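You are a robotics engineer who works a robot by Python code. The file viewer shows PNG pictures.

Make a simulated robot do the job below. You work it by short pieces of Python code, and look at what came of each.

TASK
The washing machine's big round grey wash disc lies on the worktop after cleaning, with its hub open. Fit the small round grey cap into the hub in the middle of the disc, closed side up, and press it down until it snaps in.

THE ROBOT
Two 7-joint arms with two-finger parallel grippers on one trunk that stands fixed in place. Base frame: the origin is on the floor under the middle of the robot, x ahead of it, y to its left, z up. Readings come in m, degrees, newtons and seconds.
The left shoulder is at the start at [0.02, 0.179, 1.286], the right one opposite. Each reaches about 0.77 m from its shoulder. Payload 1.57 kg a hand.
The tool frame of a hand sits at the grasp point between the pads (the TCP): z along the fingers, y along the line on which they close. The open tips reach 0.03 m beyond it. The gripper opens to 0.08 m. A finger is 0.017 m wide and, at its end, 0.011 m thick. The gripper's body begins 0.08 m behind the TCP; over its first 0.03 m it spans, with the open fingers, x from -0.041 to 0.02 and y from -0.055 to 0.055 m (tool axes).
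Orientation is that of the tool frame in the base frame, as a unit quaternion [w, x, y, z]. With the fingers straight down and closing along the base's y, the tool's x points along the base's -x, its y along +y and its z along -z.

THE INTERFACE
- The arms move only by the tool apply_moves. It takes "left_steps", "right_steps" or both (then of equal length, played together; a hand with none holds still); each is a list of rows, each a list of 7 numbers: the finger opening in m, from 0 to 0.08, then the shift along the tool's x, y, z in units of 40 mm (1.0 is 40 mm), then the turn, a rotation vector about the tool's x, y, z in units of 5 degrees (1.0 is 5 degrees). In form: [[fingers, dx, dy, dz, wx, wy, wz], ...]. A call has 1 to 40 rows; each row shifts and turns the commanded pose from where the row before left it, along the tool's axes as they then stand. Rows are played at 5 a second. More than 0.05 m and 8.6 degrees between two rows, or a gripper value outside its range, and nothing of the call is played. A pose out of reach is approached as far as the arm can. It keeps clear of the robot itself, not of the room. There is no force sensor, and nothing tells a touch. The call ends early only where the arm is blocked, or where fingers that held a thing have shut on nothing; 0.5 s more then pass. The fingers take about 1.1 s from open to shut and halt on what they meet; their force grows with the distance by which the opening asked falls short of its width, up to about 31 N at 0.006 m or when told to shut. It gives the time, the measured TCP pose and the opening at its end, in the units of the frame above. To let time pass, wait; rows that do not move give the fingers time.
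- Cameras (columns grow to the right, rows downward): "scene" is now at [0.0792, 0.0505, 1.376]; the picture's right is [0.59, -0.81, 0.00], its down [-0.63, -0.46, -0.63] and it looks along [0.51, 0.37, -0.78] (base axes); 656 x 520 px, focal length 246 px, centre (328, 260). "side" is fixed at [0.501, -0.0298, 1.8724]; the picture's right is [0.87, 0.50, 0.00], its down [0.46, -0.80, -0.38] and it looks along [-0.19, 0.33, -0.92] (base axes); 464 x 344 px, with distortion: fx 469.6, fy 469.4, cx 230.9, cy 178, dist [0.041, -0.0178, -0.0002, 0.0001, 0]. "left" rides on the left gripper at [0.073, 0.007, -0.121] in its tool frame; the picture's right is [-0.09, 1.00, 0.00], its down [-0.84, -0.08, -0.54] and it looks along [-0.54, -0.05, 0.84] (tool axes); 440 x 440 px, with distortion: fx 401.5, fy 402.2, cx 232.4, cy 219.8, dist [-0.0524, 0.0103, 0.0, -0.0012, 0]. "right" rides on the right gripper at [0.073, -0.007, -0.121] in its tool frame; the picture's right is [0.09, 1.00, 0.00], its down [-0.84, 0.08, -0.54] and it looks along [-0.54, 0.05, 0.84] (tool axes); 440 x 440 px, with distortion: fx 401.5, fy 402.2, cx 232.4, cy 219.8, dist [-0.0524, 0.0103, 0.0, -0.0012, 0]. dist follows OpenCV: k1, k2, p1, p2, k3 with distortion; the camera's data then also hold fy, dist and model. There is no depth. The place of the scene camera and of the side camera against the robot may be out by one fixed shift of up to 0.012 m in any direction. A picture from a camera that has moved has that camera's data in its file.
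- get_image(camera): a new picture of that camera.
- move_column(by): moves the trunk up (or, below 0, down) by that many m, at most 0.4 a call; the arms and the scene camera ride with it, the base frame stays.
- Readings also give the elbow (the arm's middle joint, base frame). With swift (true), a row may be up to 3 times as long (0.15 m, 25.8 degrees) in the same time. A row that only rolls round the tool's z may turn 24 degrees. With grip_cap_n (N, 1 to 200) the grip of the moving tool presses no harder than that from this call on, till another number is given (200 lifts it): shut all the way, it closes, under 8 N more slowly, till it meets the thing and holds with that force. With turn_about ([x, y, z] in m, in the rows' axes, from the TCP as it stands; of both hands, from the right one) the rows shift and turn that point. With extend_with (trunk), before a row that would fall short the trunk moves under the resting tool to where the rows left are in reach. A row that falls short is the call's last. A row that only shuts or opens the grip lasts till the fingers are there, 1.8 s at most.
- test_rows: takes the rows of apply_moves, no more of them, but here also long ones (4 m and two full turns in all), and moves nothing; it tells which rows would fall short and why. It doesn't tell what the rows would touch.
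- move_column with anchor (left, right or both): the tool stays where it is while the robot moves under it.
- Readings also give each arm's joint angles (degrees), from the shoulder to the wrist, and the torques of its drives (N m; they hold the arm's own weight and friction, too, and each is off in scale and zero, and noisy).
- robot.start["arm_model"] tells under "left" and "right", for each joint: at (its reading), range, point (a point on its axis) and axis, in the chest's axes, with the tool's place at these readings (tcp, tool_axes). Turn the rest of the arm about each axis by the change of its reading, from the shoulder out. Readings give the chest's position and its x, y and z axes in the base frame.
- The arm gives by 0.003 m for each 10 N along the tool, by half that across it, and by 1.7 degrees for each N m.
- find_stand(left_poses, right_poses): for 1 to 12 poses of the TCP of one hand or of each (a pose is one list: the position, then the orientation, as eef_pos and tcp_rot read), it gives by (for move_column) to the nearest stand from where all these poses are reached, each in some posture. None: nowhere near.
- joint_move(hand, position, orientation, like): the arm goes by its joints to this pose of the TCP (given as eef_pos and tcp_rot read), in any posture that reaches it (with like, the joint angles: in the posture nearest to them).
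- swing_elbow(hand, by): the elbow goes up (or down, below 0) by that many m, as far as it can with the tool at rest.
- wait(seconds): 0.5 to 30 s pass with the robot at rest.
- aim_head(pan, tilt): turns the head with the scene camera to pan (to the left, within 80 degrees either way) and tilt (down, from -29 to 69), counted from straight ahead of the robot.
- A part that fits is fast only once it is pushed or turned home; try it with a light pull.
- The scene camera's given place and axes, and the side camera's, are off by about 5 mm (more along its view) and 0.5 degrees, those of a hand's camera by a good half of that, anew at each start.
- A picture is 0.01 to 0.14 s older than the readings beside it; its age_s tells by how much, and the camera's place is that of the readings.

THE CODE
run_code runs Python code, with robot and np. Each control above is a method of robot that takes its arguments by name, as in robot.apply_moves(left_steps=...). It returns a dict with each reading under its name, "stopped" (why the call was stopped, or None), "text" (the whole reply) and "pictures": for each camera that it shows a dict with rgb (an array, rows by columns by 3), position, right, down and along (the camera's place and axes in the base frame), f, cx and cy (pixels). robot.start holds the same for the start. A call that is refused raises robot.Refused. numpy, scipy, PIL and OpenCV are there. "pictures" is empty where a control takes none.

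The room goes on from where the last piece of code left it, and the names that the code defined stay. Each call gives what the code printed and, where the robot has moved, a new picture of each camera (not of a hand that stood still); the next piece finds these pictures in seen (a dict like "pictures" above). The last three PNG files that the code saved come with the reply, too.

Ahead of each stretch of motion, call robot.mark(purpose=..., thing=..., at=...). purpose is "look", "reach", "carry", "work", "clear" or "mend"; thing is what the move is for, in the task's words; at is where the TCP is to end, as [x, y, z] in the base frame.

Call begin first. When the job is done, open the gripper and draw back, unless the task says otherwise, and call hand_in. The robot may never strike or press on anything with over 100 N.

Request:
begin()

```text
The code runs in /workdir/runs/start0.
t: 0.0
left_eef_pos: [0.2842, 0.3599, 1.1693]
left_tcp_rot: [0.0, 0.0, 1.0, 0.001]
left_opening: 0.08
left_joint angles: [10.0, 99.5, 3.2, 119.0, 104.8, -96.9, 29.4]
left_joint torques: [5.53, 10.05, 5.87, -1.71, 0.02, 0.23, -0.1]
left_elbow: [0.0401, 0.4655, 1.3398]
right_eef_pos: [0.3953, 0.0706, 1.1765]
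right_tcp_rot: [0.0, 0.0, 1.0, -0.001]
right_opening: 0.0802
right_joint angles: [92.9, 4.2, -73.7, 81.4, -89.5, 106.7, -102.3]
right_joint torques: [12.27, 0.13, 4.38, 0.07, -0.04, 0.12, -0.08]
right_elbow: [0.3146, -0.173, 1.3113]
trunk travel left (down, up): [-0.34, 0.23]
chest position: [0.0004, 0.0007, 1.2861]
chest axes: [[1.0, 0.0, 0.0], [0.0, 1.0, 0.0], [0.0, 0.0, 1.0]]
head pan, tilt: [36.1, 51.1]
at 0 s; pictures: scene, right, left, side
```

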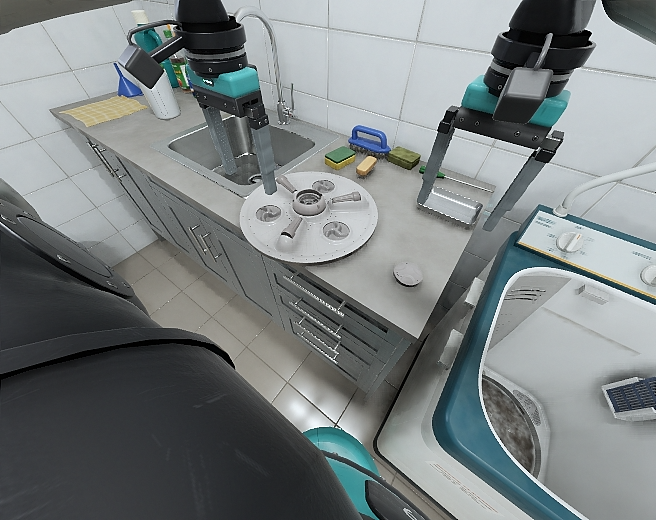

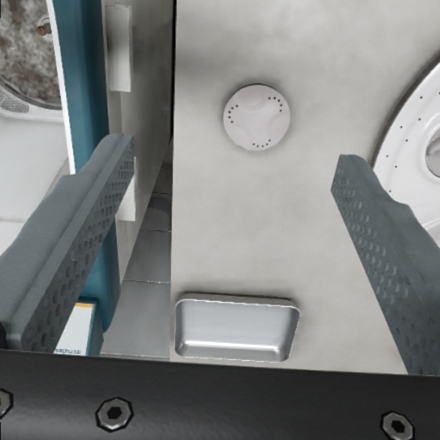

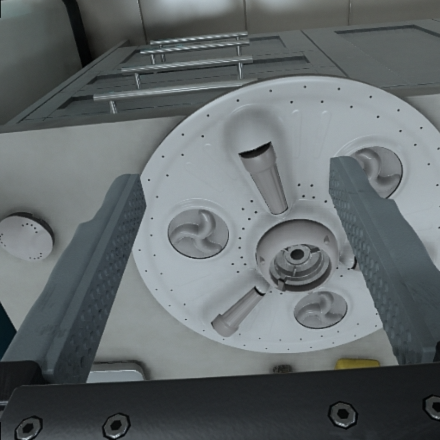

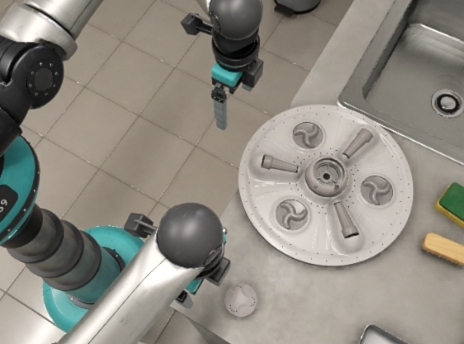

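```python
import cv2
from PIL import Image
S=robot.start
print(S.keys())
P=S['pictures']
for k,v in P.items():
    print(k,{a:b for a,b in v.items() if a!='rgb'})
print(S['arm_model'])
def crop(p,box,s,name):
    im=Image.fromarray(p['rgb']).crop(box); im=im.resize((im.width*s,im.height*s),Image.BICUBIC); im.save(name)
crop(P['right'],(205,70,305,170),9,'a.png')
crop(P['left'],(240,200,360,320),8,'b.png')
crop(P['side'],(210,130,380,330),5,'c.png')
```

```text
dict_keys(['stopped', 'text', 't', 'left_eef_pos', 'left_tcp_rot', 'left_opening', 'left_joint angles', 'left_joint torques', 'left_elbow', 'right_eef_pos', 'right_tcp_rot', 'right_opening', 'right_joint angles', 'right_joint torques', 'right_elbow', 'trunk travel left (down, up)', 'chest position', 'chest axes', 'head pan, tilt', 'pictures', 'arm_model'])
scene {'position': array([0.0792, 0.0505, 1.376 ]), 'right': array([ 0.5898, -0.8076,  0.    ]), 'down': array([-0.6287, -0.4592, -0.6276]), 'along': array([ 0.5068,  0.3701, -0.7786]), 'f': 246.5, 'cx': 328.0, 'cy': 260.0, 'age_s': 0.054}
right {'position': array([0.3203, 0.0638, 1.2971]), 'right': array([-9.450e-02,  9.955e-01, -4.000e-04]), 'down': array([0.8365, 0.0797, 0.5421]), 'along': array([ 0.5397,  0.0508, -0.8403]), 'f': 401.5, 'cx': 232.4, 'cy': 219.8, 'fy': 402.2, 'dist': array([-0.0524,  0.0103,  0.    , -0.0012,  0.    ]), 'model': 'radial', 'age_s': 0.025}
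left {'position': array([0.21  , 0.3656, 1.2925]), 'right': array([9.260e-02, 9.957e-01, 3.000e-04]), 'down': array([ 0.8364, -0.0779,  0.5425]), 'along': array([ 0.5402, -0.05  , -0.84  ]), 'f': 401.5, 'cx': 232.4, 'cy': 219.8, 'fy': 402.2, 'dist': array([-0.0524,  0.0103,  0.    , -0.0012,  0.    ]), 'model': 'radial', 'age_s': 0.02}
side {'position': array([ 0.501 , -0.0298,  1.8724]), 'right': array([0.8659, 0.5003, 0.    ]), 'down': array([ 0.4621, -0.7998, -0.3832]), 'along': array([-0.1917,  0.3318, -0.9237]), 'f': 469.6, 'cx': 230.9, 'cy': 178.0, 'fy': 469.4, 'dist': array([ 0.041 , -0.0178, -0.0002,  0.0001,  0.    ]), 'model': 'radial', 'age_s': 0.048}
{'left': {'at': [10.02, 99.53, 3.2, 119.05, 104.77, -96.9, 29.36], 'range': [[-66.0, 170.0], [-23.0, 147.0], [-147.0, 147.0], [2.0, 144.0], [-164.0, 164.0], [-115.0, 115.0], [-172.0, 172.0]], 'point': [[0.02, 0.1132, 0.0], [0.02, 0.1792, 0.0], [0.0175, 0.2654, 0.0142], [0.0392, 0.4661, 0.0539], [0.1263, 0.4485, 0.0714], [0.2844, 0.3595, 0.0934], [0.2844, 0.3595, 0.0384]], 'axis': [[0.0, -1.0, 0.0], [0.9847, 0.0, 0.1741], [0.0288, -0.9862, -0.163], [0.2264, 0.1653, -0.9599], [-0.8651, 0.4869, -0.1202], [-0.4904, -0.8715, -0.0001], [-0.0001, -0.0001, 1.0]], 'slides': [False, False, False, False, False, False, False], 'tcp': [0.2844, 0.3596, -0.1166], 'tool_axes': [[-1.0, 0.0002, -0.0001], [0.0002, 1.0, 0.0001], [0.0001, 0.0001, -1.0]]}, 'right': {'at': [92.91, 4.21, -73.75, 81.4, -89.53, 106.7, -102.32], 'range': [[-66.0, 170.0], [-23.0, 147.0], [-147.0, 147.0], [2.0, 144.0], [-164.0, 164.0], [-115.0, 115.0], [-172.0, 172.0]], 'point': [[0.02, -0.1132, 0.0], [0.02, -0.1792, 0.0], [0.107, -0.1856, 0.0044], [0.3116, -0.1735, 0.0228], [0.3569, -0.0991, 0.0477], [0.3942, 0.0719, 0.1003], [0.3942, 0.072, 0.0453]], 'axis':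 [[0.0, -1.0, 0.0], [0.0508, 0.0, -0.9987], [0.996, -0.0733, 0.0507], [-0.0693, -0.2791, 0.9578], [0.2044, 0.9357, 0.2875], [-0.977, 0.2134, 0.0], [0.0, 0.0001, -1.0]], 'slides': [False, False, False, False, False, False, False], 'tcp': [0.3942, 0.072, -0.1097], 'tool_axes': [[-1.0, 0.0, 0.0], [0.0, 1.0, 0.0001], [0.0, 0.0001, -1.0]]}}
at 0 s; pictures: a.png, b.png, c.png
```

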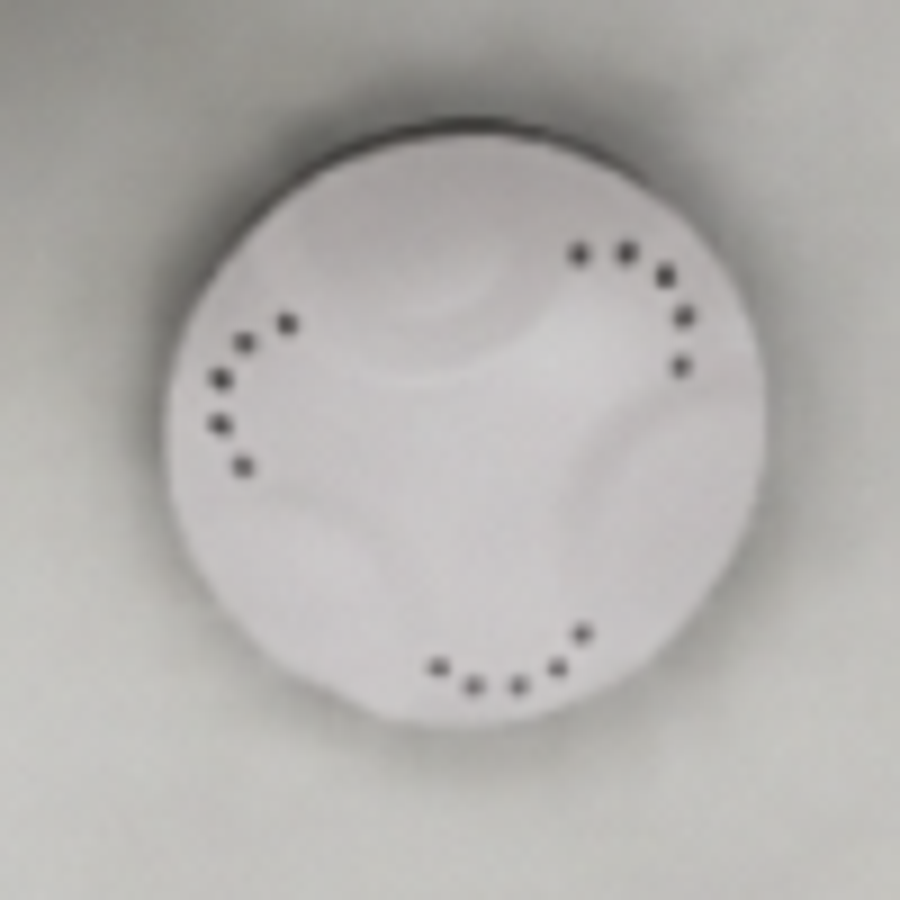

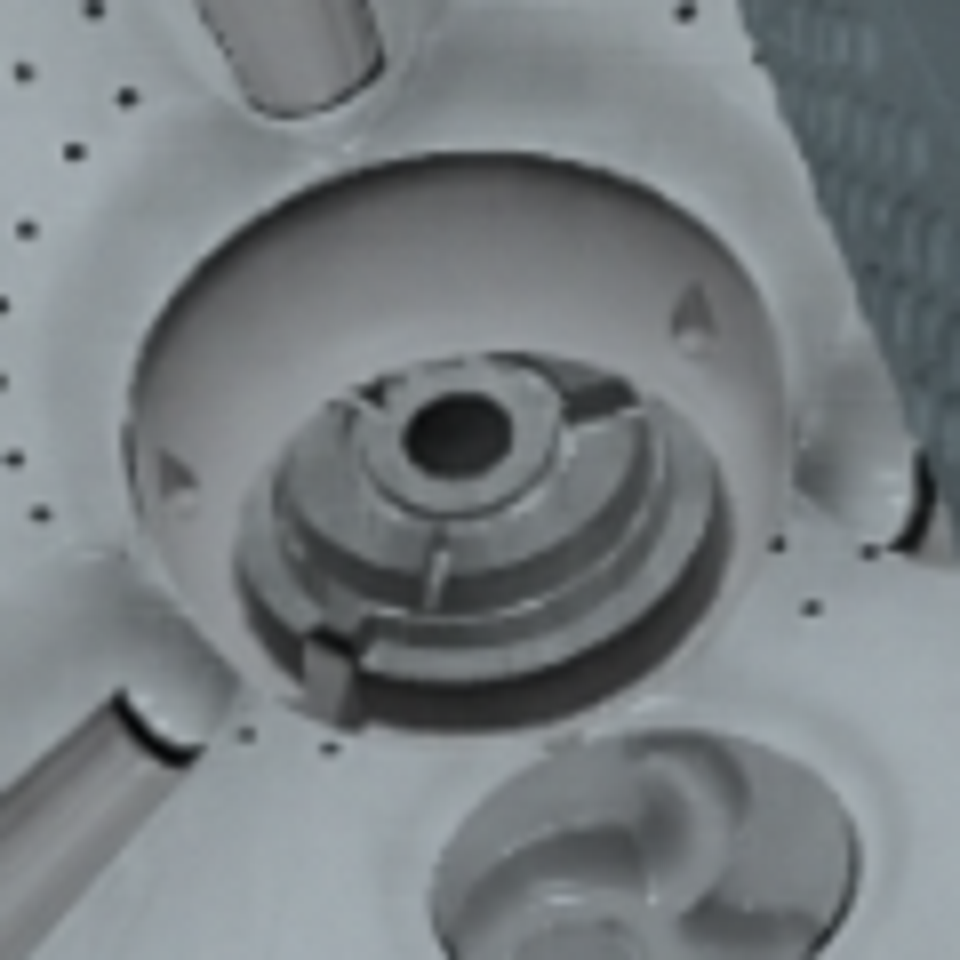

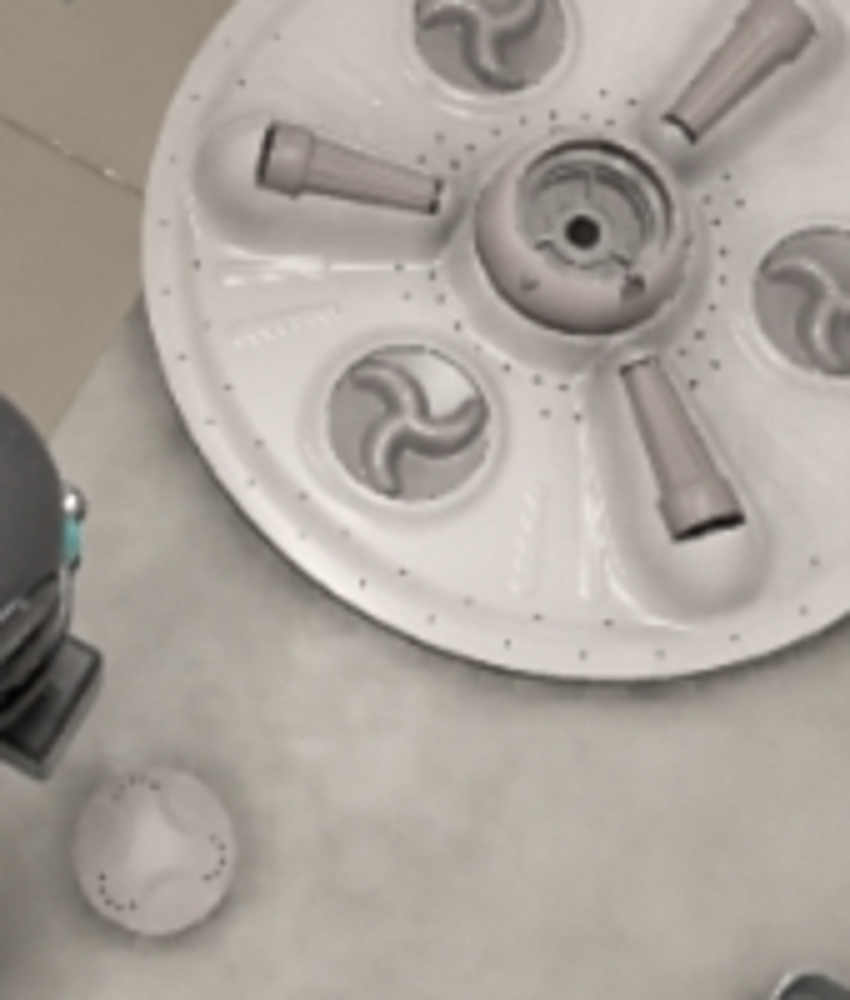

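```python
crop(P['left'],(0,200,70,270),13,'a.png')
crop(P['scene'],(385,250,435,300),18,'b.png')
crop(P['scene'],(280,175,340,235),15,'c.png')
```

```text
at 0 s; pictures: a.png, b.png, c.png
```

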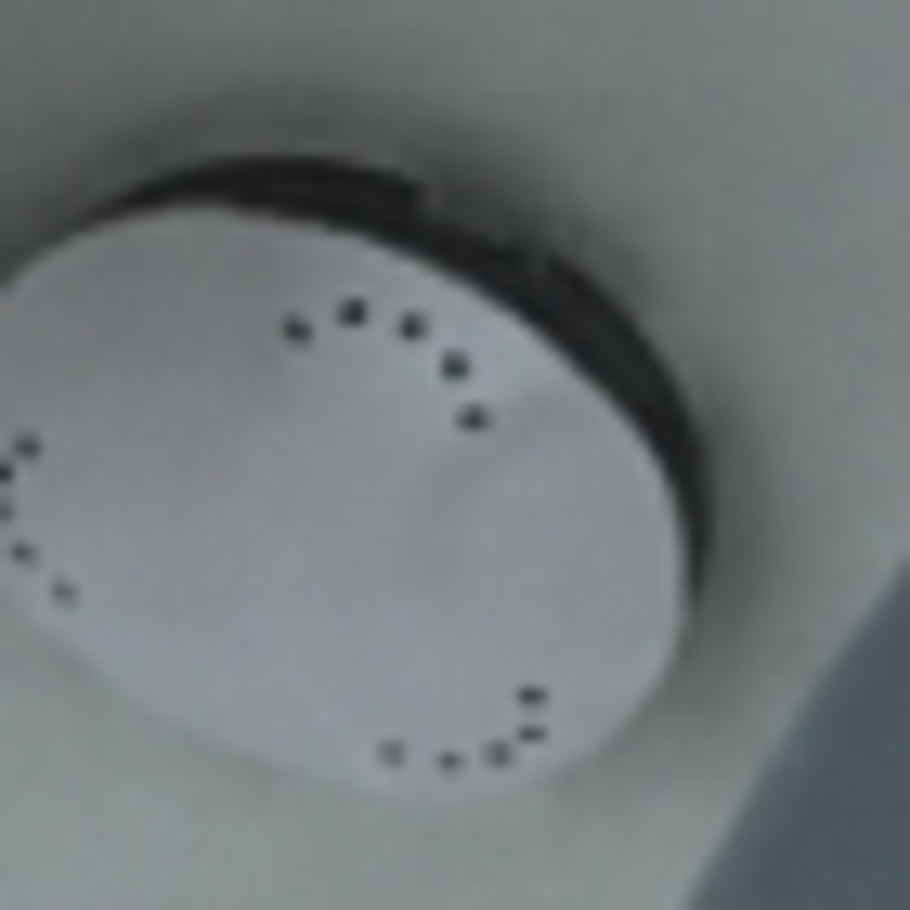

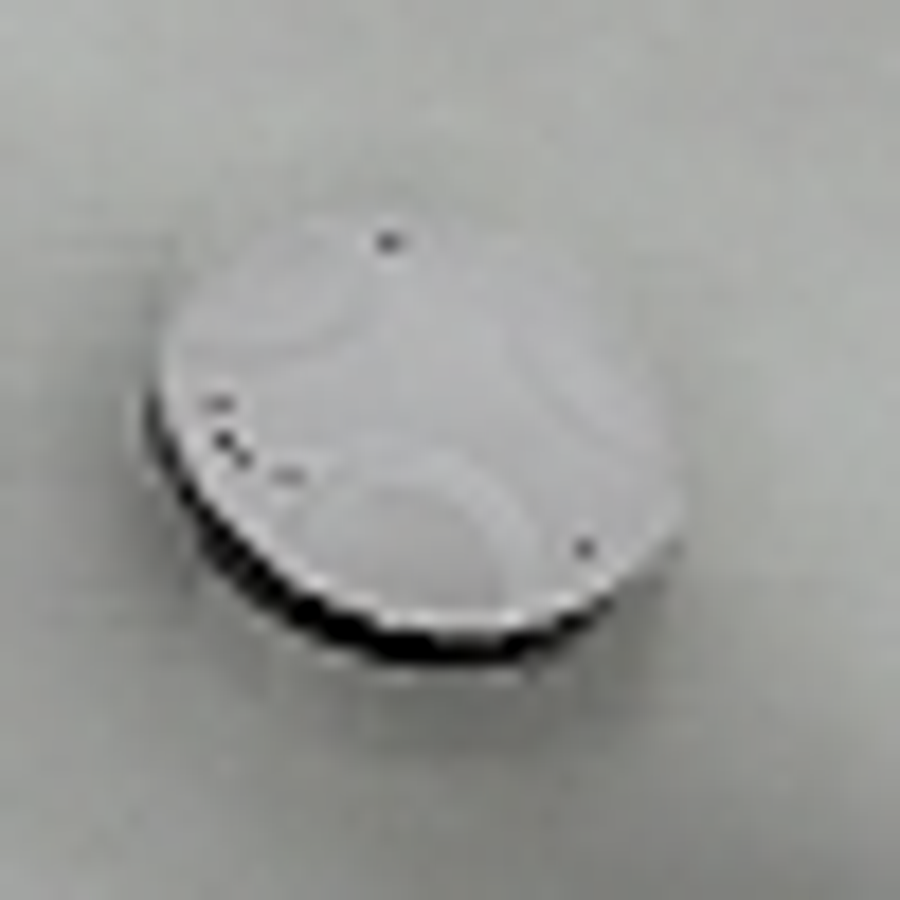

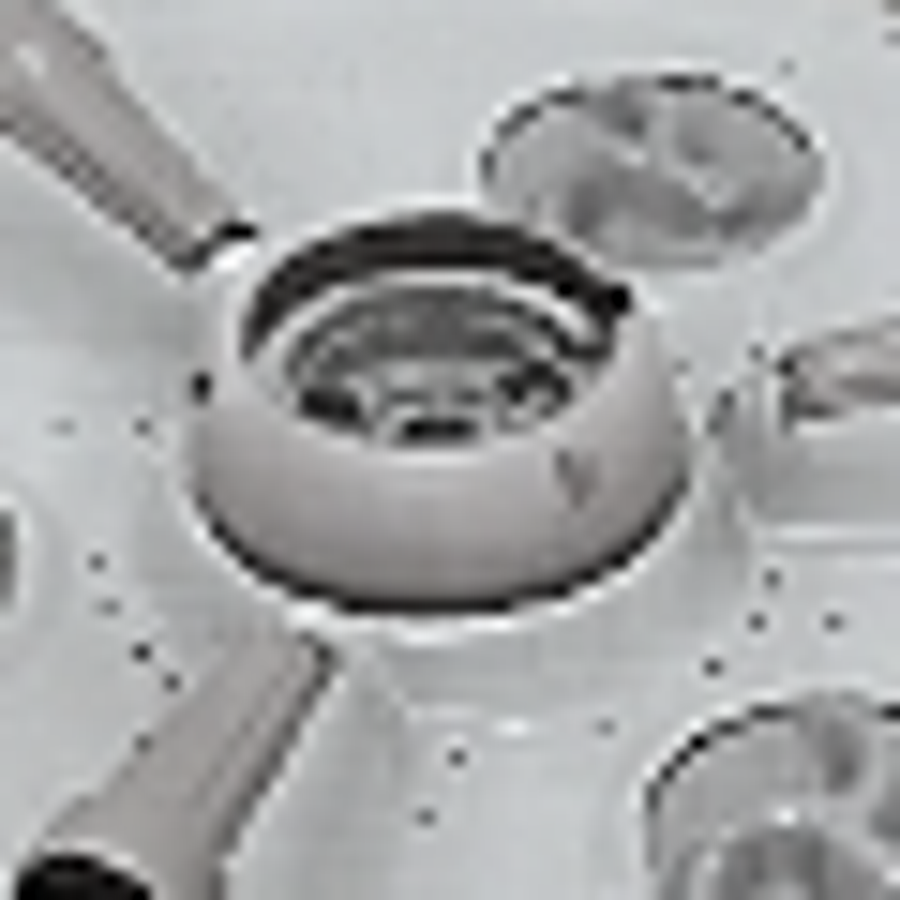

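```python
from scipy.optimize import least_squares
from scipy.spatial.transform import Rotation as Rot
def Kof(p): return np.array([[p['f'],0,p['cx']],[0,p.get('fy',p['f']),p['cy']],[0,0,1.]])
def Rof(p):
    R=np.array([p['right'],p['down'],p['along']]).T
    u,s,vt=np.linalg.svd(R); return u@vt
def ray(p,uv):
    uv=np.array(uv,float).reshape(-1,1,2)
    n=cv2.undistortPoints(uv,Kof(p),np.array(p.get('dist',np.zeros(5)),float)).reshape(-1,2)
    d=np.c_[n,np.ones(len(n))]@Rof(p).T
    return d/np.linalg.norm(d,axis=1)[:,None]
def proj(p,X):
    X=np.array(X,float).reshape(-1,3)
    c=(X-p['position'])@Rof(p)
    uv,_=cv2.projectPoints(c,np.zeros(3),np.zeros(3),Kof(p),np.array(p.get('dist',np.zeros(5)),float))
    return uv.reshape(-1,2)
def onz(p,uv,z):
    d=ray(p,uv); t=(z-p['position'][2])/d[:,2]
    return p['position']+d*t[:,None]
def tri(obs):
    A=np.zeros((3,3));b=np.zeros(3)
    for p,uv in obs:
        d=ray(p,uv)[0]; M=np.eye(3)-np.outer(d,d); A+=M;b+=M@p['position']
    X=np.linalg.solve(A,b)
    return X,[np.round(proj(p,X)[0]-np.array(uv).ravel(),1) for p,uv in obs]
def un(pts,x0,y0,s): return np.array(pts,float)/s+[x0-.5,y0-.5]
np.set_printoptions(precision=4,suppress=True,linewidth=150)
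dr=un([(579,254),(626,252),(666,275),(684,317),(681,366),(287,323),(244,342),(221,378),(220,424),(243,466),(438,666),(475,686),(518,685),(558,668),(582,633)],205,70,9)
dl=un([(296,329),(352,312),(412,326),(454,366),(472,418),(27,447),(3,472),(0,512),(21,552),(64,592),(391,752),(449,761),(497,752),(531,733),(531,695)],0,200,13)
Xs=[]
for a,b in zip(dr,dl):
    X,e=tri([(P['right'],a),(P['left'],b)]);Xs.append(X);print(X,e)
Xs=np.array(Xs);print(Xs.mean(0))
print('side',proj(P['side'],Xs.mean(0)), un([(156,845)],210,130,5))
print('scene',proj(P['scene'],Xs.mean(0)), un([(425,400)],385,250,18))
print('hub hole',tri([(P['left'],un([(458,435)],240,200,8)),(P['side'],un([(582,232)],210,130,5)),(P['scene'],un([(435,435)],280,175,15))]))
crop(P['side'],(295,148,355,208),15,'a.png')
crop(P['side'],(215,275,265,325),18,'b.png')
crop(P['right'],(0,0,440,440),2,'c.png')
```

```text
[0.427  0.1092 0.9241] [array([1.2, 4.9]), array([-2.2, -3.6])]
[0.4264 0.1141 0.9231] [array([1.2, 4.7]), array([-2.2, -3.5])]
[0.4285 0.1186 0.9228] [array([1.2, 4.7]), array([-2.1, -3.5])]
[0.4325 0.1211 0.9233] [array([1.2, 4.7]), array([-2.1, -3.5])]
[0.4374 0.1214 0.9243] [array([1.1, 4.6]), array([-2. , -3.4])]
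[0.4374 0.0798 0.9231] [array([1.3, 4.7]), array([-2.2, -3.4])]
[0.4403 0.0756 0.9219] [array([1.4, 4.9]), array([-2.3, -3.5])]
[0.4445 0.0735 0.9218] [array([1.4, 4.9]), array([-2.3, -3.5])]
[0.4491 0.0738 0.9218] [array([1.2, 4.5]), array([-2.1, -3.3])]
[0.4532 0.0766 0.9227] [array([1.2, 4.4]), array([-2. , -3.3])]
[0.4734 0.1    0.9229] [array([1., 4.]), array([-1.7, -3. ])]
[0.4756 0.1044 0.922 ] [array([1. , 3.8]), array([-1.6, -3. ])]
[0.4751 0.1092 0.9219] [array([1. , 3.8]), array([-1.6, -3. ])]
[0.4727 0.1133 0.9224] [array([1. , 4.1]), array([-1.7, -3.1])]
[0.4681 0.1153 0.923 ] [array([1. , 4.1]), array([-1.7, -3.1])]
[0.4494 0.1004 0.9227]
side [[241.257 297.345]] [[240.7 298.5]]
scene [[406.5182 272.6923]] [[408.1111 271.7222]]
hub hole (array([0.4817, 0.4093, 0.9503]), [array([-0.8,  1.5]), array([ 0.4, -1.1]), array([0.2, 0.9])])
at 0 s; pictures: a.png, b.png, c.png
```

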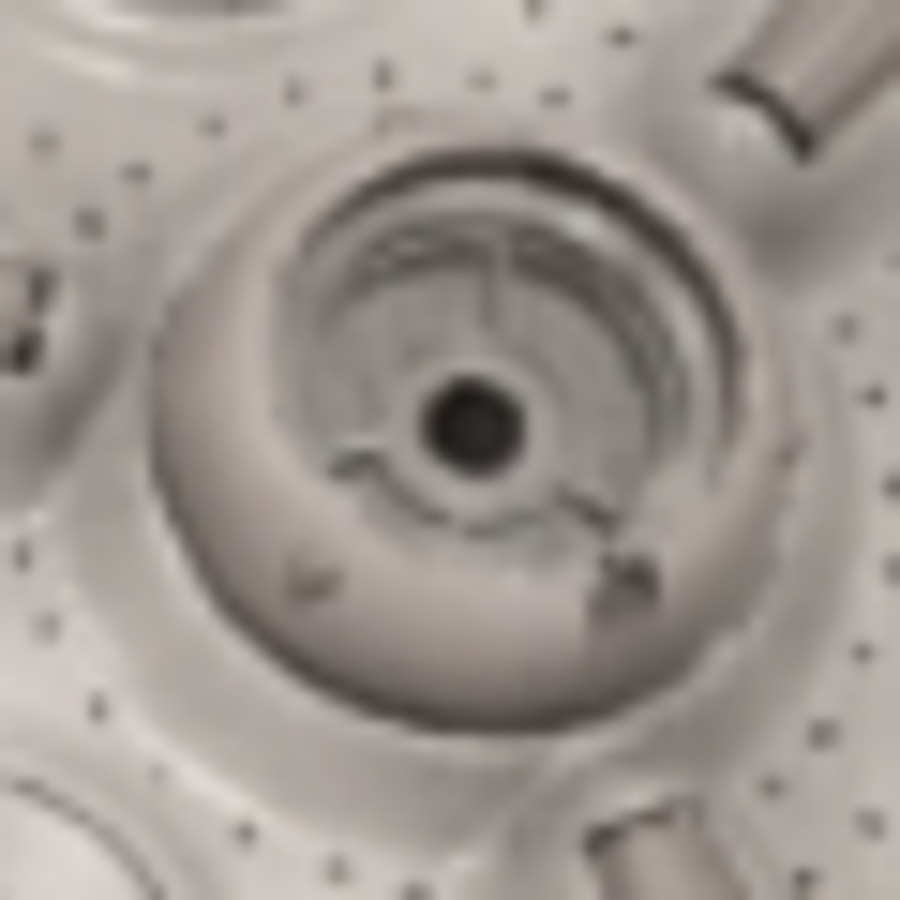

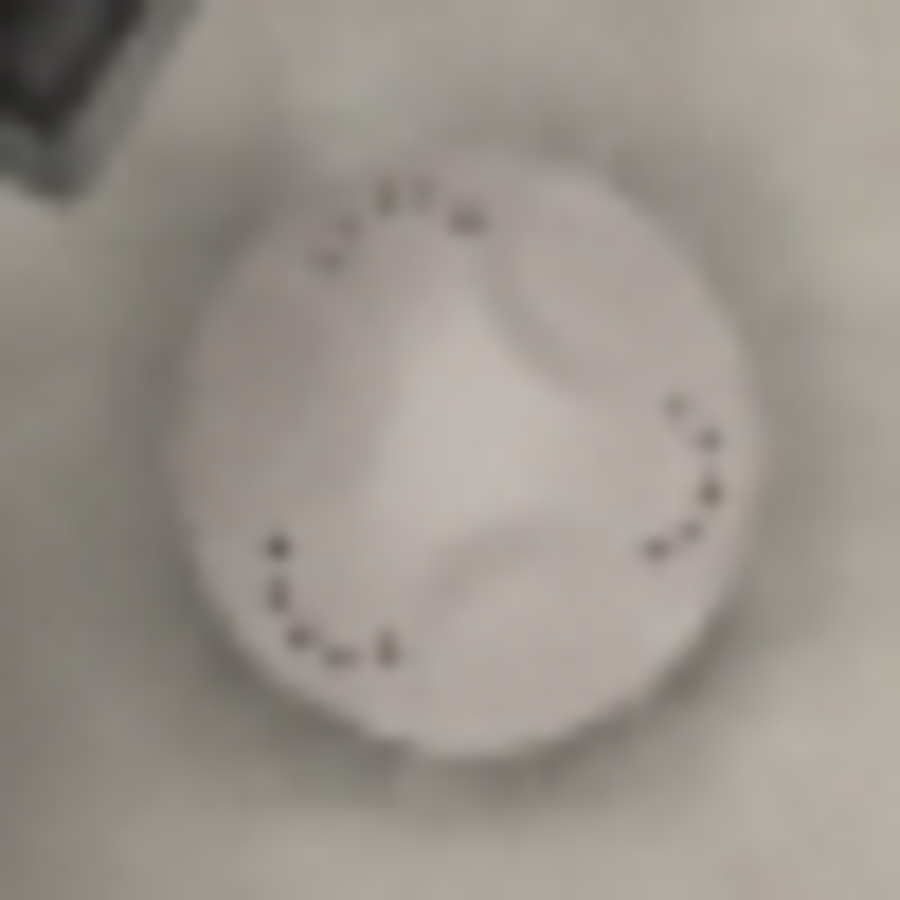

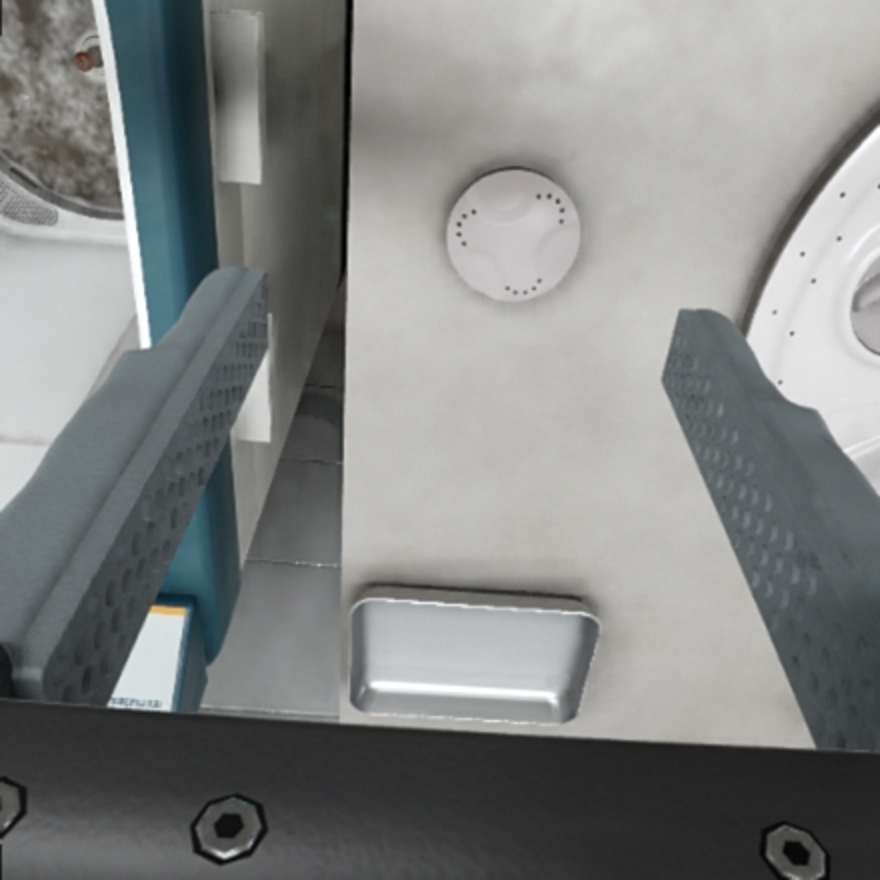

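```python
hl=un([(235,570),(245,620),(275,675),(370,725),(450,736),(530,727),(600,700),(660,655),(710,595),(733,530),(720,465),(680,410),(620,372),(540,352),(460,355),(380,378),(310,425),(260,490)],240,200,8)
hs=un([(300,245),(350,192),(420,157),(490,146),(570,160),(650,200),(715,270),(745,360),(735,440),(275,370),(290,440),(330,500),(400,550),(500,578)],295,148,15)
hc=un([(240,340),(260,285),(330,235),(430,210),(520,228),(590,280),(617,350),(590,400),(520,435),(430,450),(330,435),(265,395)],280,175,15)
def circ(X):
    A=np.c_[2*X[:,:2],np.ones(len(X))];b=(X[:,:2]**2).sum(1)
    s=np.linalg.lstsq(A,b,rcond=None)[0];r=np.sqrt(s[2]+s[0]**2+s[1]**2)
    return np.r_[s[:2],r,np.std(np.linalg.norm(X[:,:2]-s[:2],axis=1))]
for z in [0.96,0.965,0.97,0.975,0.98]:
    print(z,circ(onz(P['left'],hl,z)),circ(onz(P['side'],hs,z)),circ(onz(P['scene'],hc,z)))
cr=un([(470,133),(350,160),(250,230),(185,330),(167,440),(200,570),(280,665),(400,722),(480,727),(600,692),(700,605),(755,500),(767,400),(735,285),(660,195),(570,148)],205,70,9)
cs=un([(470,142),(600,178),(710,280),(762,430),(740,580),(660,690),(480,757),(330,715),(220,610),(170,450),(210,300),(320,185)],215,275,18)
cc=un([(160,360),(180,450),(250,550),(350,615),(460,632),(570,612),(650,555),(685,490),(660,400),(600,305),(500,232),(370,205),(240,250)],385,250,18)
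cl=un([(0,292),(90,228),(200,205),(330,228),(450,275),(560,355),(650,450),(690,560),(680,650),(620,735),(540,785),(430,800),(300,770),(170,715),(60,640)],0,200,13)
for z in [0.91,0.915,0.92,0.925]:
    print(z,circ(onz(P['right'],cr,z)),circ(onz(P['left'],cl,z)),circ(onz(P['side'],cs,z)),circ(onz(P['scene'],cc,z)))
q=[0,0,1,0]
print(robot.find_stand(left_poses=[[0.449,0.10,0.94]+q,[0.449,0.10,1.05]+q,[0.482,0.409,1.0]+q,[0.482,0.409,1.08]+q])['text'])
print(robot.find_stand(right_poses=[[0.449,0.10,0.94]+q,[0.482,0.409,1.0]+q])['text'])
crop(P['left'],(0,0,440,440),2,'a.png')
crop(P['scene'],(200,100,520,400),3,'b.png')
crop(P['side'],(0,0,464,344),2,'c.png')
```

```text
0.96 [0.4923 0.412  0.0332 0.0005] [0.4825 0.4136 0.0333 0.0002] [0.4984 0.4239 0.0348 0.001 ]
0.965 [0.4881 0.4113 0.0327 0.0005] [0.4826 0.4111 0.0331 0.0002] [0.4933 0.4194 0.0343 0.0009]
0.97 [0.4838 0.4106 0.0322 0.0005] [0.4827 0.4087 0.0329 0.0002] [0.4883 0.4149 0.0339 0.0009]
0.975 [0.4796 0.4099 0.0317 0.0005] [0.4828 0.4063 0.0327 0.0002] [0.4833 0.4104 0.0335 0.0009]
0.98 [0.4753 0.4092 0.0312 0.0005] [0.4829 0.4038 0.0326 0.0002] [0.4782 0.4059 0.0331 0.0009]
0.91 [0.4482 0.0996 0.0333 0.0003] [0.4601 0.0952 0.0327 0.0006] [0.4493 0.0981 0.033  0.0003] [0.4621 0.0997 0.0334 0.0008]
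0.915 [0.4465 0.0992 0.0329 0.0003] [0.4568 0.0987 0.0322 0.0006] [0.4496 0.0975 0.0328 0.0003] [0.458  0.0992 0.033  0.0008]
0.92 [0.4449 0.0987 0.0324 0.0003] [0.4536 0.1022 0.0318 0.0006] [0.4499 0.0968 0.0326 0.0003] [0.4539 0.0987 0.0327 0.0008]
0.925 [0.4432 0.0982 0.032  0.0003] [0.4503 0.1058 0.0314 0.0006] [0.4501 0.0961 0.0325 0.0003] [0.4498 0.0982 0.0323 0.0008]
by: None
by: None
at 0 s; pictures: scene, side, a.png, b.png, c.png
```

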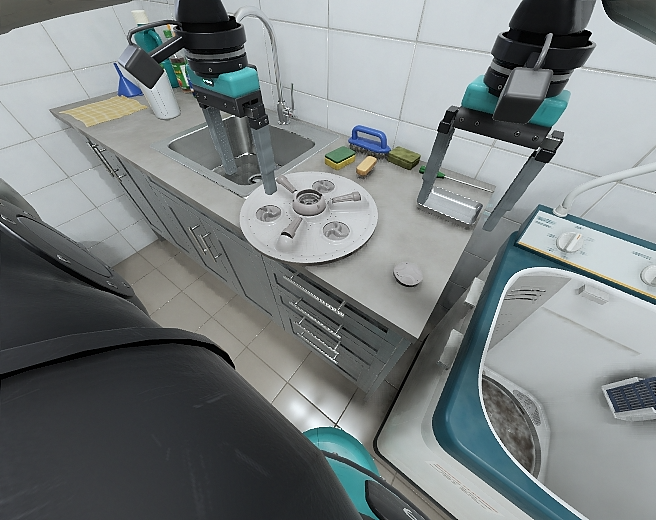

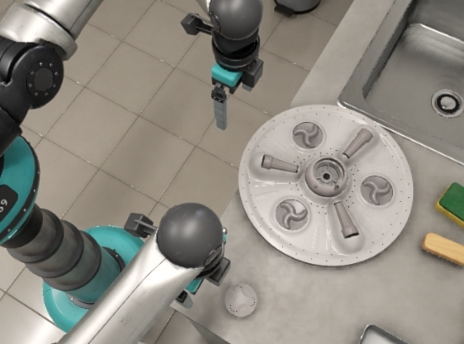

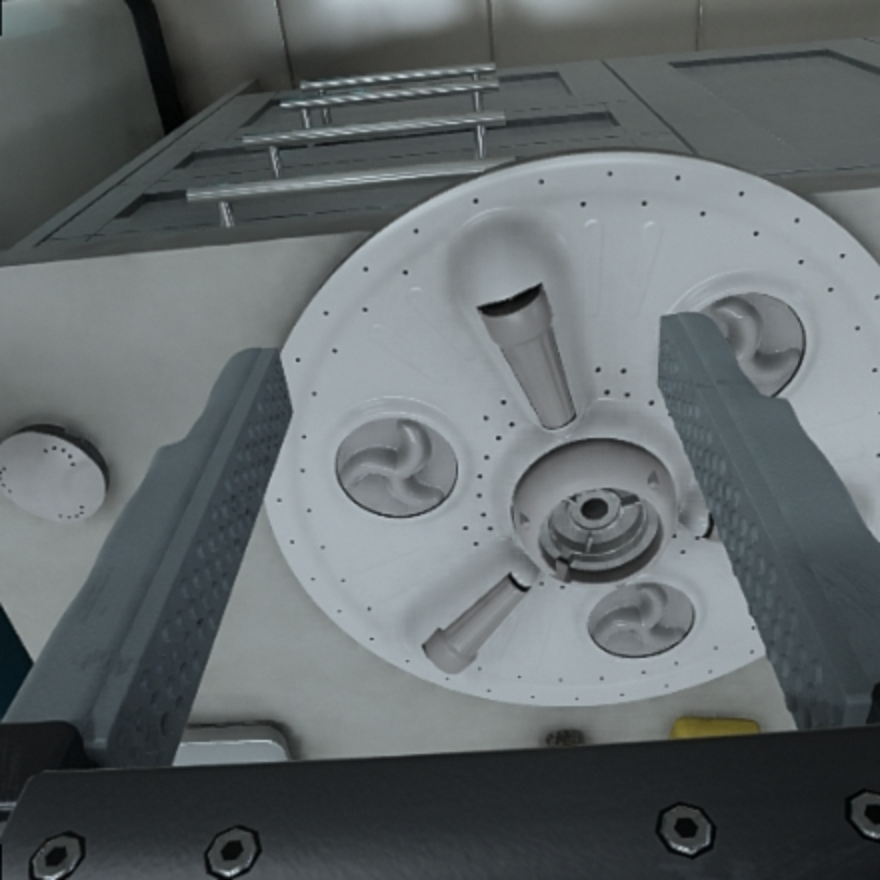

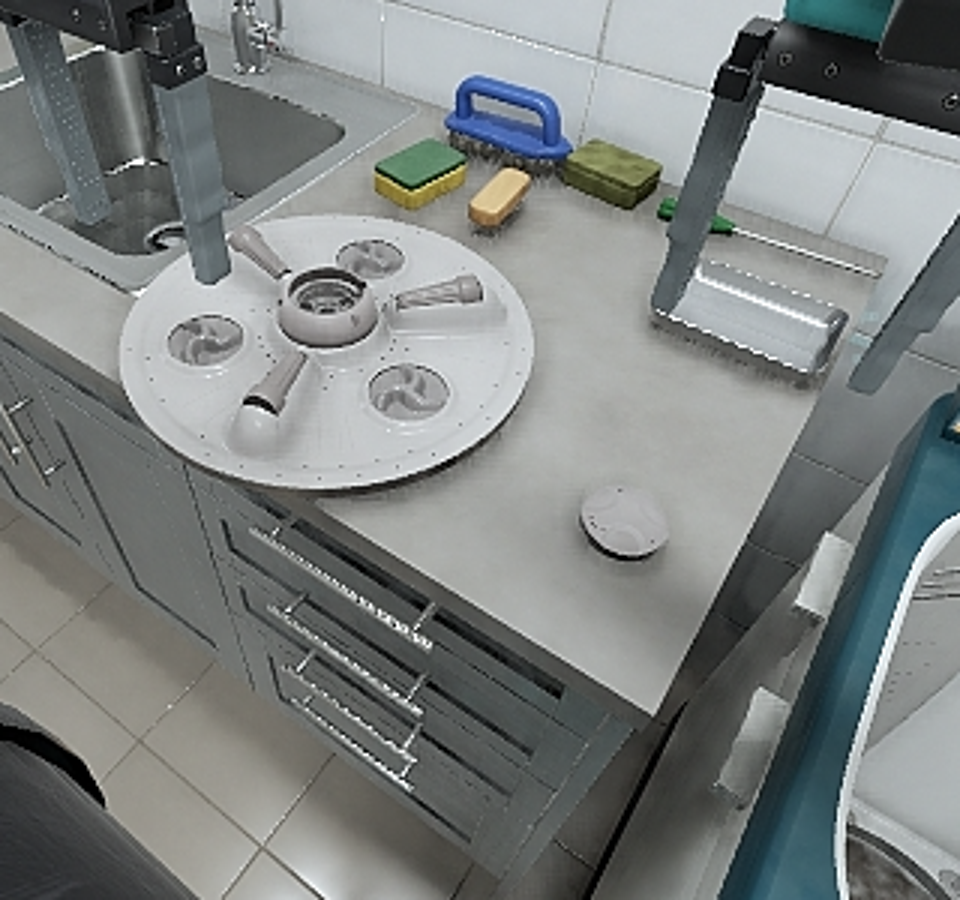

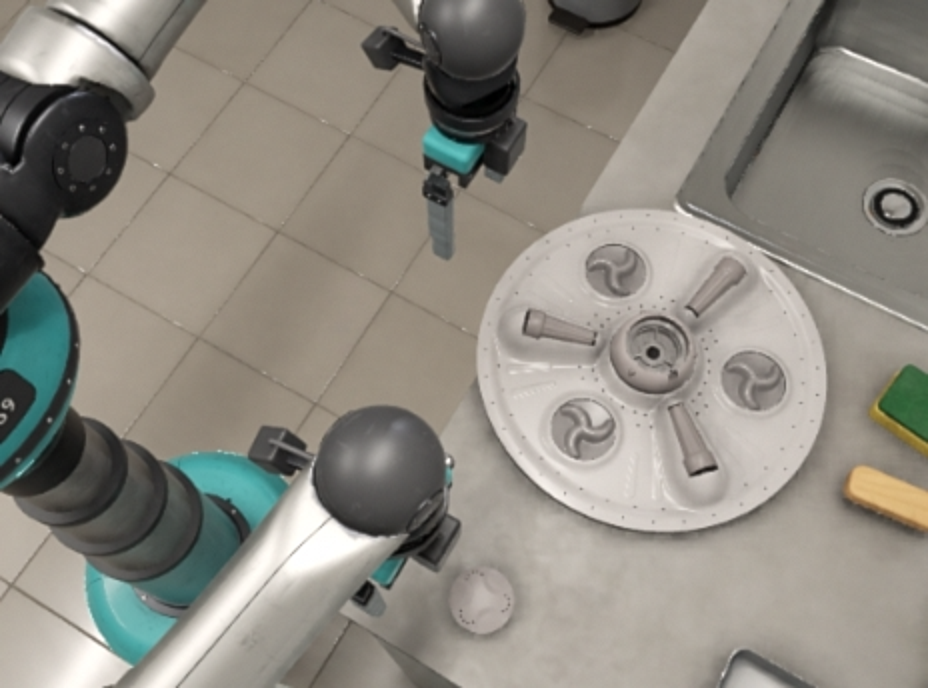

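```python
for p_ in [[0.449,0.10,0.94],[0.449,0.10,1.05],[0.482,0.409,1.0],[0.482,0.409,1.08],[0.449,0.25,1.0]]:
    print(p_,'L',robot.find_stand(left_poses=[p_+q])['text'],'R',robot.find_stand(right_poses=[p_+q])['text'])
def Rq(q): return Rot.from_quat([q[1],q[2],q[3],q[0]])
def row(p0,R0,p1,R1,g):
    d=R0.inv().apply(np.array(p1)-np.array(p0))/0.04
    w=np.degrees((R0.inv()*R1).as_rotvec())/5
    return [float(g)]+[float(x) for x in d]+[float(x) for x in w]
RD=Rq([0,0,1,0])
pL=np.array(S['left_eef_pos']);RL=Rq(S['left_tcp_rot']);pR=np.array(S['right_eef_pos']);RR=Rq(S['right_tcp_rot'])
r=robot.test_rows(left_steps=[row(pL,RL,[0.43,0.12,1.05],RD,.08),row([0.43,0.12,1.05],RD,[0.449,0.10,0.94],RD,.08),row([0.449,0.10,0.94],RD,[0.449,0.12,1.05],RD,.08),row([0.449,0.12,1.05],RD,[0.482,0.409,1.05],RD,.08),row([0.482,0.409,1.05],RD,[0.482,0.409,0.99],RD,.08)],
  right_steps=[row(pR,RR,[0.36,-0.2,1.18],RD,.08)]+[[.08,0,0,0,0,0,0]]*4)
print(r['text'])
```

```text
[0.449, 0.1, 0.94] L by: 0.1 R by: -0.1
[0.449, 0.1, 1.05] L by: 0.2 R by: 0.0
[0.482, 0.409, 1.0] L by: -0.1 R by: None
[0.482, 0.409, 1.08] L by: 0.0 R by: None
[0.449, 0.25, 1.0] L by: 0.0 R by: None
left hand would fall short: row 1, 2, 3, 5 (row 1: joint 1, 2 at its end (1 is at the shoulder); short by 0.014 m and 0.0 degrees; another posture of the arm reaches the last pose; with extend_with the robot looks for a place from which the rows are in reach)
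at 0 s; pictures: scene, side
```

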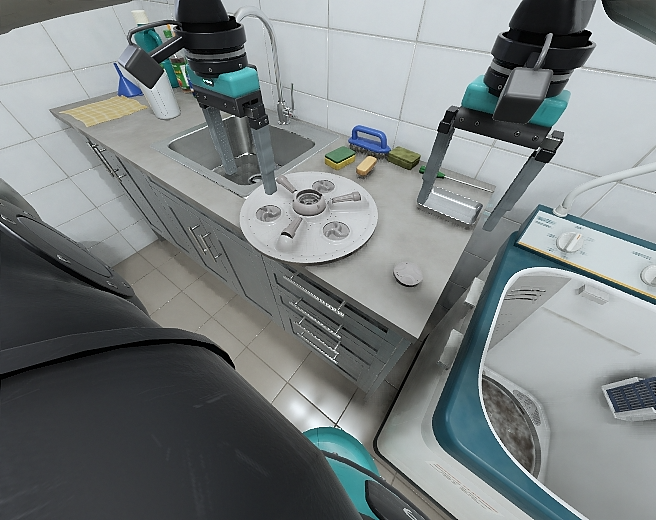

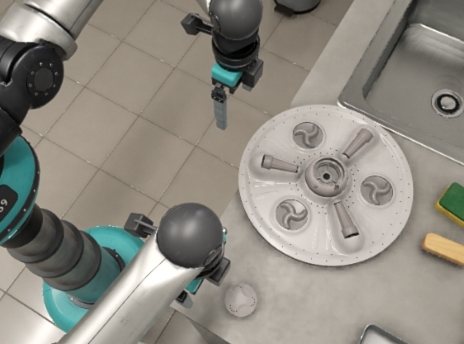

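```python
AM=S['arm_model'];CH=np.array(S['chest position'])
def fk(h,qd,ch=CH):
    m=AM[h];R=np.eye(3);t=np.zeros(3);pts=[]
    for i in range(7):
        a=np.array(m['axis'][i]);a=a/np.linalg.norm(a);p=np.array(m['point'][i])
        pts.append(R@p+t+ch)
        Ri=Rot.from_rotvec(a*np.radians(qd[i]-m['at'][i])).as_matrix()
        t=R@(p-Ri@p)+t;R=R@Ri
    return R@np.array(m['tcp'])+t+ch,Rot.from_matrix(R@np.array(m['tool_axes']).T),np.array(pts)
def ik(h,p,R,q0,ch=CH,ez=None,w=1e-4):
    lo,hi=np.array(AM[h]['range']).T
    def f(x):
        a,b,pts=fk(h,x,ch)
        return np.r_[(a-p)*10,(b.inv()*R).as_rotvec()*2,(x-q0)*w*0.1,0 if ez is None else (pts[3][2]-ez)]
    s=least_squares(f,np.clip(q0,lo+1,hi-1),bounds=(lo,hi))
    a,b,pts=fk(h,s.x,ch)
    return s.x.round(1),np.linalg.norm(a-p).round(4),np.degrees((b.inv()*R).magnitude()).round(2),pts[3]
def Ryaw(d): return Rot.from_euler('z',d,degrees=True)*RD
q0=np.array([70,25,70,70,90,-90,90.])
for dz in [0,-0.05,-0.1]:
  for p_ in [[0.449,0.10,0.945],[0.449,0.10,1.05],[0.482,0.409,1.0],[0.482,0.409,1.06]]:
    for ez in [1.24,1.28,1.32]:
        print(dz,p_,ez,ik('left',np.array(p_),RD,q0,CH+[0,0,dz],ez+dz))
```

```text
0 [0.449, 0.1, 0.945] 1.24 (array([  81.5,   29. , -103.1,   83.7,   84.2,  -72.2,   56.4]), np.float64(0.0), np.float64(0.0), array([0.2846, 0.2968, 1.24  ]))
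0 [0.449, 0.1, 0.945] 1.28 (array([  91.6,   25.5, -119.3,   83.7,   95.1,  -61.7,   56.5]), np.float64(0.0), np.float64(0.0), array([0.2942, 0.2828, 1.28  ]))
0 [0.449, 0.1, 0.945] 1.32 (array([ 101. ,   18.7, -136.1,   83.7,  109.3,  -50.2,   53.5]), np.float64(0.0), np.float64(0.0), array([0.3012, 0.2547, 1.32  ]))
0 [0.449, 0.1, 1.05] 1.24 (array([ 78.7,  31.6, -78.6,  89.8,  80.3, -95.3,  56.8]), np.float64(0.0), np.float64(0.0), array([0.2789, 0.309 , 1.24  ]))
0 [0.449, 0.1, 1.05] 1.28 (array([ 89. ,  32.2, -93.7,  89.8,  89.2, -85.8,  57.7]), np.float64(0.0), np.float64(0.0), array([0.2817, 0.3113, 1.28  ]))
0 [0.449, 0.1, 1.05] 1.32 (array([  99.3,   30.5, -108.7,   89.8,   98.3,  -76.2,   57. ]), np.float64(0.0), np.float64(0.0), array([0.2829, 0.3045, 1.32  ]))
0 [0.482, 0.409, 1.0] 1.24 (array([ 75. ,  52.7, -78.7,  56.1,  82.9, -84.3,   2.9]), np.float64(0.0), np.float64(0.0), array([0.2138, 0.3945, 1.24  ]))
0 [0.482, 0.409, 1.0] 1.28 (array([  91.2,   51.8, -111.3,   56.1,  102.3,  -73.6,    2.4]), np.float64(0.0), np.float64(0.0), array([0.2215, 0.3923, 1.28  ]))
0 [0.482, 0.409, 1.0] 1.32 (array([ 104.9,   44.6, -144.6,   56.1,  127. ,  -62.3,   -3.2]), np.float64(0.0), np.float64(0.0), array([0.2378, 0.3727, 1.32  ]))
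0 [0.482, 0.409, 1.06] 1.24 (array([ 72.4,  52.1, -59.5,  58.9,  72.2, -98.2,   2.7]), np.float64(0.0), np.float64(0.0), array([0.2138, 0.3945, 1.24  ]))
0 [0.482, 0.409, 1.06] 1.28 (array([ 88.2,  54.6, -90.4,  58.9,  90.1, -87.9,   4.3]), np.float64(0.0), np.float64(0.0), array([0.2121, 0.4009, 1.28  ]))
0 [0.482, 0.409, 1.06] 1.32 (array([ 104. ,   51.9, -121.6,   58.9,  108.3,  -77.4,    2.6]), np.float64(0.0), np.float64(0.0), array([0.2168, 0.394 , 1.32  ]))
-0.05 [0.449, 0.1, 0.945] 1.24 (array([ 80. ,  31.4, -91.1,  87.7,  81.7, -83.4,  56.8]), np.float64(0.0), np.float64(0.0), array([0.2796, 0.3075, 1.19  ]))
-0.05 [0.449, 0.1, 0.945] 1.28 (array([  90.4,   30. , -106.6,   87.7,   91.1,  -73.7,   57.4]), np.float64(0.0), np.float64(0.0), array([0.2861, 0.3021, 1.23  ]))
-0.05 [0.449, 0.1, 0.945] 1.32 (array([ 100.3,   26.1, -121.9,   87.7,  101.5,  -63.5,   56.2]), np.float64(0.0), np.float64(0.0), array([0.2908, 0.2864, 1.27  ]))
-0.05 [0.449, 0.1, 1.05] 1.24 (array([  77.7,   29.6,  -67.3,   89.9,   78.8, -106.3,   56.5]), np.float64(0.0), np.float64(0.0), array([0.2827, 0.3011, 1.19  ]))
-0.05 [0.449, 0.1, 1.05] 1.28 (array([ 87.8,  32. , -82.2,  89.9,  88.1, -96.6,  57.6]), np.float64(0.0), np.float64(0.0), array([0.2822, 0.3104, 1.23  ]))
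-0.05 [0.449, 0.1, 1.05] 1.32 (array([ 98.2,  32. , -97.3,  89.9,  97. , -87.1,  57.2]), np.float64(0.0), np.float64(0.0), array([0.28  , 0.3105, 1.27  ]))
-0.05 [0.482, 0.409, 1.0] 1.24 (array([ 72.7,  52.4, -62.6,  58.7,  74. , -95.9,   2.9]), np.float64(0.0), np.float64(0.0), array([0.2128, 0.3954, 1.19  ]))
-0.05 [0.482, 0.409, 1.0] 1.28 (array([ 88.7,  54.5, -93.7,  58.7,  91.8, -85.5,   4.2]), np.float64(0.0), np.float64(0.0), array([0.2126, 0.4004, 1.23  ]))
-0.05 [0.482, 0.409, 1.0] 1.32 (array([ 104.3,   51.1, -124.9,   58.7,  110.5,  -75. ,    2.1]), np.float64(0.0), np.float64(0.0), array([0.219, 0.392, 1.27 ]))
-0.05 [0.482, 0.409, 1.06] 1.24 (array([  71.6,   48.1,  -42.9,   58.5,   60.7, -110.2,   -0.1]), np.float64(0.0), np.float64(0.0), array([0.2251, 0.3838, 1.19  ]))
-0.05 [0.482, 0.409, 1.06] 1.28 (array([ 85.9,  53.7, -74. ,  58.5,  81.2, -99.5,   3.7]), np.float64(0.0), np.float64(0.0), array([0.2149, 0.3983, 1.23  ]))
-0.05 [0.482, 0.409, 1.06] 1.32 (array([ 102.2,   53.7, -105.5,   58.5,   99.1,  -89. ,    3.7]), np.float64(0.0), np.float64(0.0), array([0.212 , 0.3984, 1.27  ]))
-0.1 [0.449, 0.1, 0.945] 1.24 (array([ 78.8,  31.7, -79.7,  89.7,  80.4, -94.2,  56.8]), np.float64(0.0), np.float64(0.0), array([0.2787, 0.3092, 1.14  ]))
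-0.1 [0.449, 0.1, 0.945] 1.28 (array([ 89.2,  32.1, -94.8,  89.7,  89.3, -84.7,  57.7]), np.float64(0.0), np.float64(0.0), array([0.2819, 0.3109, 1.18  ]))
-0.1 [0.449, 0.1, 0.945] 1.32 (array([  99.4,   30.2, -109.8,   89.7,   98.5,  -75.1,   57. ]), np.float64(0.0), np.float64(0.0), array([0.2834, 0.3034, 1.22  ]))
-0.1 [0.449, 0.1, 1.05] 1.24 (array([  79.5,   26.8,  -59.5,   88.1,   78.8, -115. ,   56.3]), np.float64(0.0001), np.float64(0.04), array([0.2895, 0.2892, 1.1511]))
-0.1 [0.449, 0.1, 1.05] 1.28 (array([  86.6,   29.7,  -70.5,   88.1,   86.3, -107.7,   57.3]), np.float64(0.0), np.float64(0.0), array([0.2868, 0.3007, 1.18  ]))
-0.1 [0.449, 0.1, 1.05] 1.32 (array([ 96.9,  31.5, -85.8,  88.1,  95.7, -98. ,  57.2]), np.float64(0.0), np.float64(0.0), array([0.2812, 0.308 , 1.22  ]))
-0.1 [0.482, 0.409, 1.0] 1.24 (array([  71.7,   49.2,  -46.5,   58.8,   63.5, -107.8,    0.7]), np.float64(0.0), np.float64(0.0), array([0.2219, 0.3869, 1.14  ]))
-0.1 [0.482, 0.409, 1.0] 1.28 (array([ 86.3,  54.1, -77.4,  58.8,  83.1, -97.1,   4. ]), np.float64(0.0), np.float64(0.0), array([0.2136, 0.3995, 1.18  ]))
-0.1 [0.482, 0.409, 1.0] 1.32 (array([ 102.7,   53.6, -108.7,   58.8,  100.8,  -86.7,    3.6]), np.float64(0.0), np.float64(0.0), array([0.2121, 0.3982, 1.22  ]))
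-0.1 [0.482, 0.409, 1.06] 1.24 (array([  79.8,   47.3,  -45.6,   55.7,   61.3, -115. ,   -0.9]), np.float64(0.0003), np.float64(0.09), array([0.2329, 0.3802, 1.168 ]))
-0.1 [0.482, 0.409, 1.06] 1.28 (array([  83.9,   49.4,  -55.4,   55.5,   68.6, -111.7,    0.7]), np.float64(0.0), np.float64(0.0), array([0.2282, 0.3857, 1.18  ]))
-0.1 [0.482, 0.409, 1.06] 1.32 (array([  99.6,   52.6,  -88.5,   55.5,   89.7, -100.8,    2.9]), np.float64(0.0), np.float64(0.0), array([0.2168, 0.394 , 1.22  ]))
at 0 s; pictures: none, as the robot has not moved
```

```python
for z in [0.9,0.95,1.0,1.05]:
    print(z,onz(P['right'],[(53,0),(73,170)],z).ravel(),onz(P['scene'],[(481,370),(495,310)],z).ravel())
print(proj(P['scene'],[[0.39,-0.14,1.146],[0.39,-0.14,1.25]]))
crop(P['scene'],(400,40,610,240),5,'a.png')
crop(P['scene'],(160,40,320,210),6,'b.png')
r=robot.test_rows(right_steps=[row(pR,RR,[0.385,-0.15,1.18],RD,.08)]);print(r['text'])
sk=un([(130,185),(190,162),(250,155),(330,160),(400,180),(550,258),(600,292),(640,335),(675,385),(700,440),(712,520)],0,200,13)
for z in [0.895,0.9,0.905,0.91]: print(z,circ(onz(P['left'],sk,z)))
```

```text
0.9 [ 0.3602 -0.092   0.9     0.5273 -0.0925  0.9   ] [ 0.3455 -0.1006  0.9     0.4885 -0.0915  0.9   ]
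0.95 [ 0.3551 -0.0724  0.95    0.5012 -0.0728  0.95  ] [ 0.3176 -0.0847  0.95    0.4455 -0.0765  0.95  ]
1.0 [ 0.3501 -0.0528  1.      0.4751 -0.0531  1.    ] [ 0.2896 -0.0689  1.      0.4025 -0.0616  1.    ]
1.05 [ 0.3451 -0.0331  1.05    0.4491 -0.0334  1.05  ] [ 0.2616 -0.053   1.05    0.3595 -0.0467  1.05  ]
[[640.334  293.7295]
 [776.9591 221.5701]]
every row is in reach
0.895 [0.4634 0.0907 0.0327 0.0002]
0.9 [0.4602 0.0942 0.0323 0.0002]
0.905 [0.4571 0.0976 0.0319 0.0002]
0.91 [0.4539 0.1011 0.0315 0.0002]
at 0 s; pictures: scene, side, a.png, b.png
```

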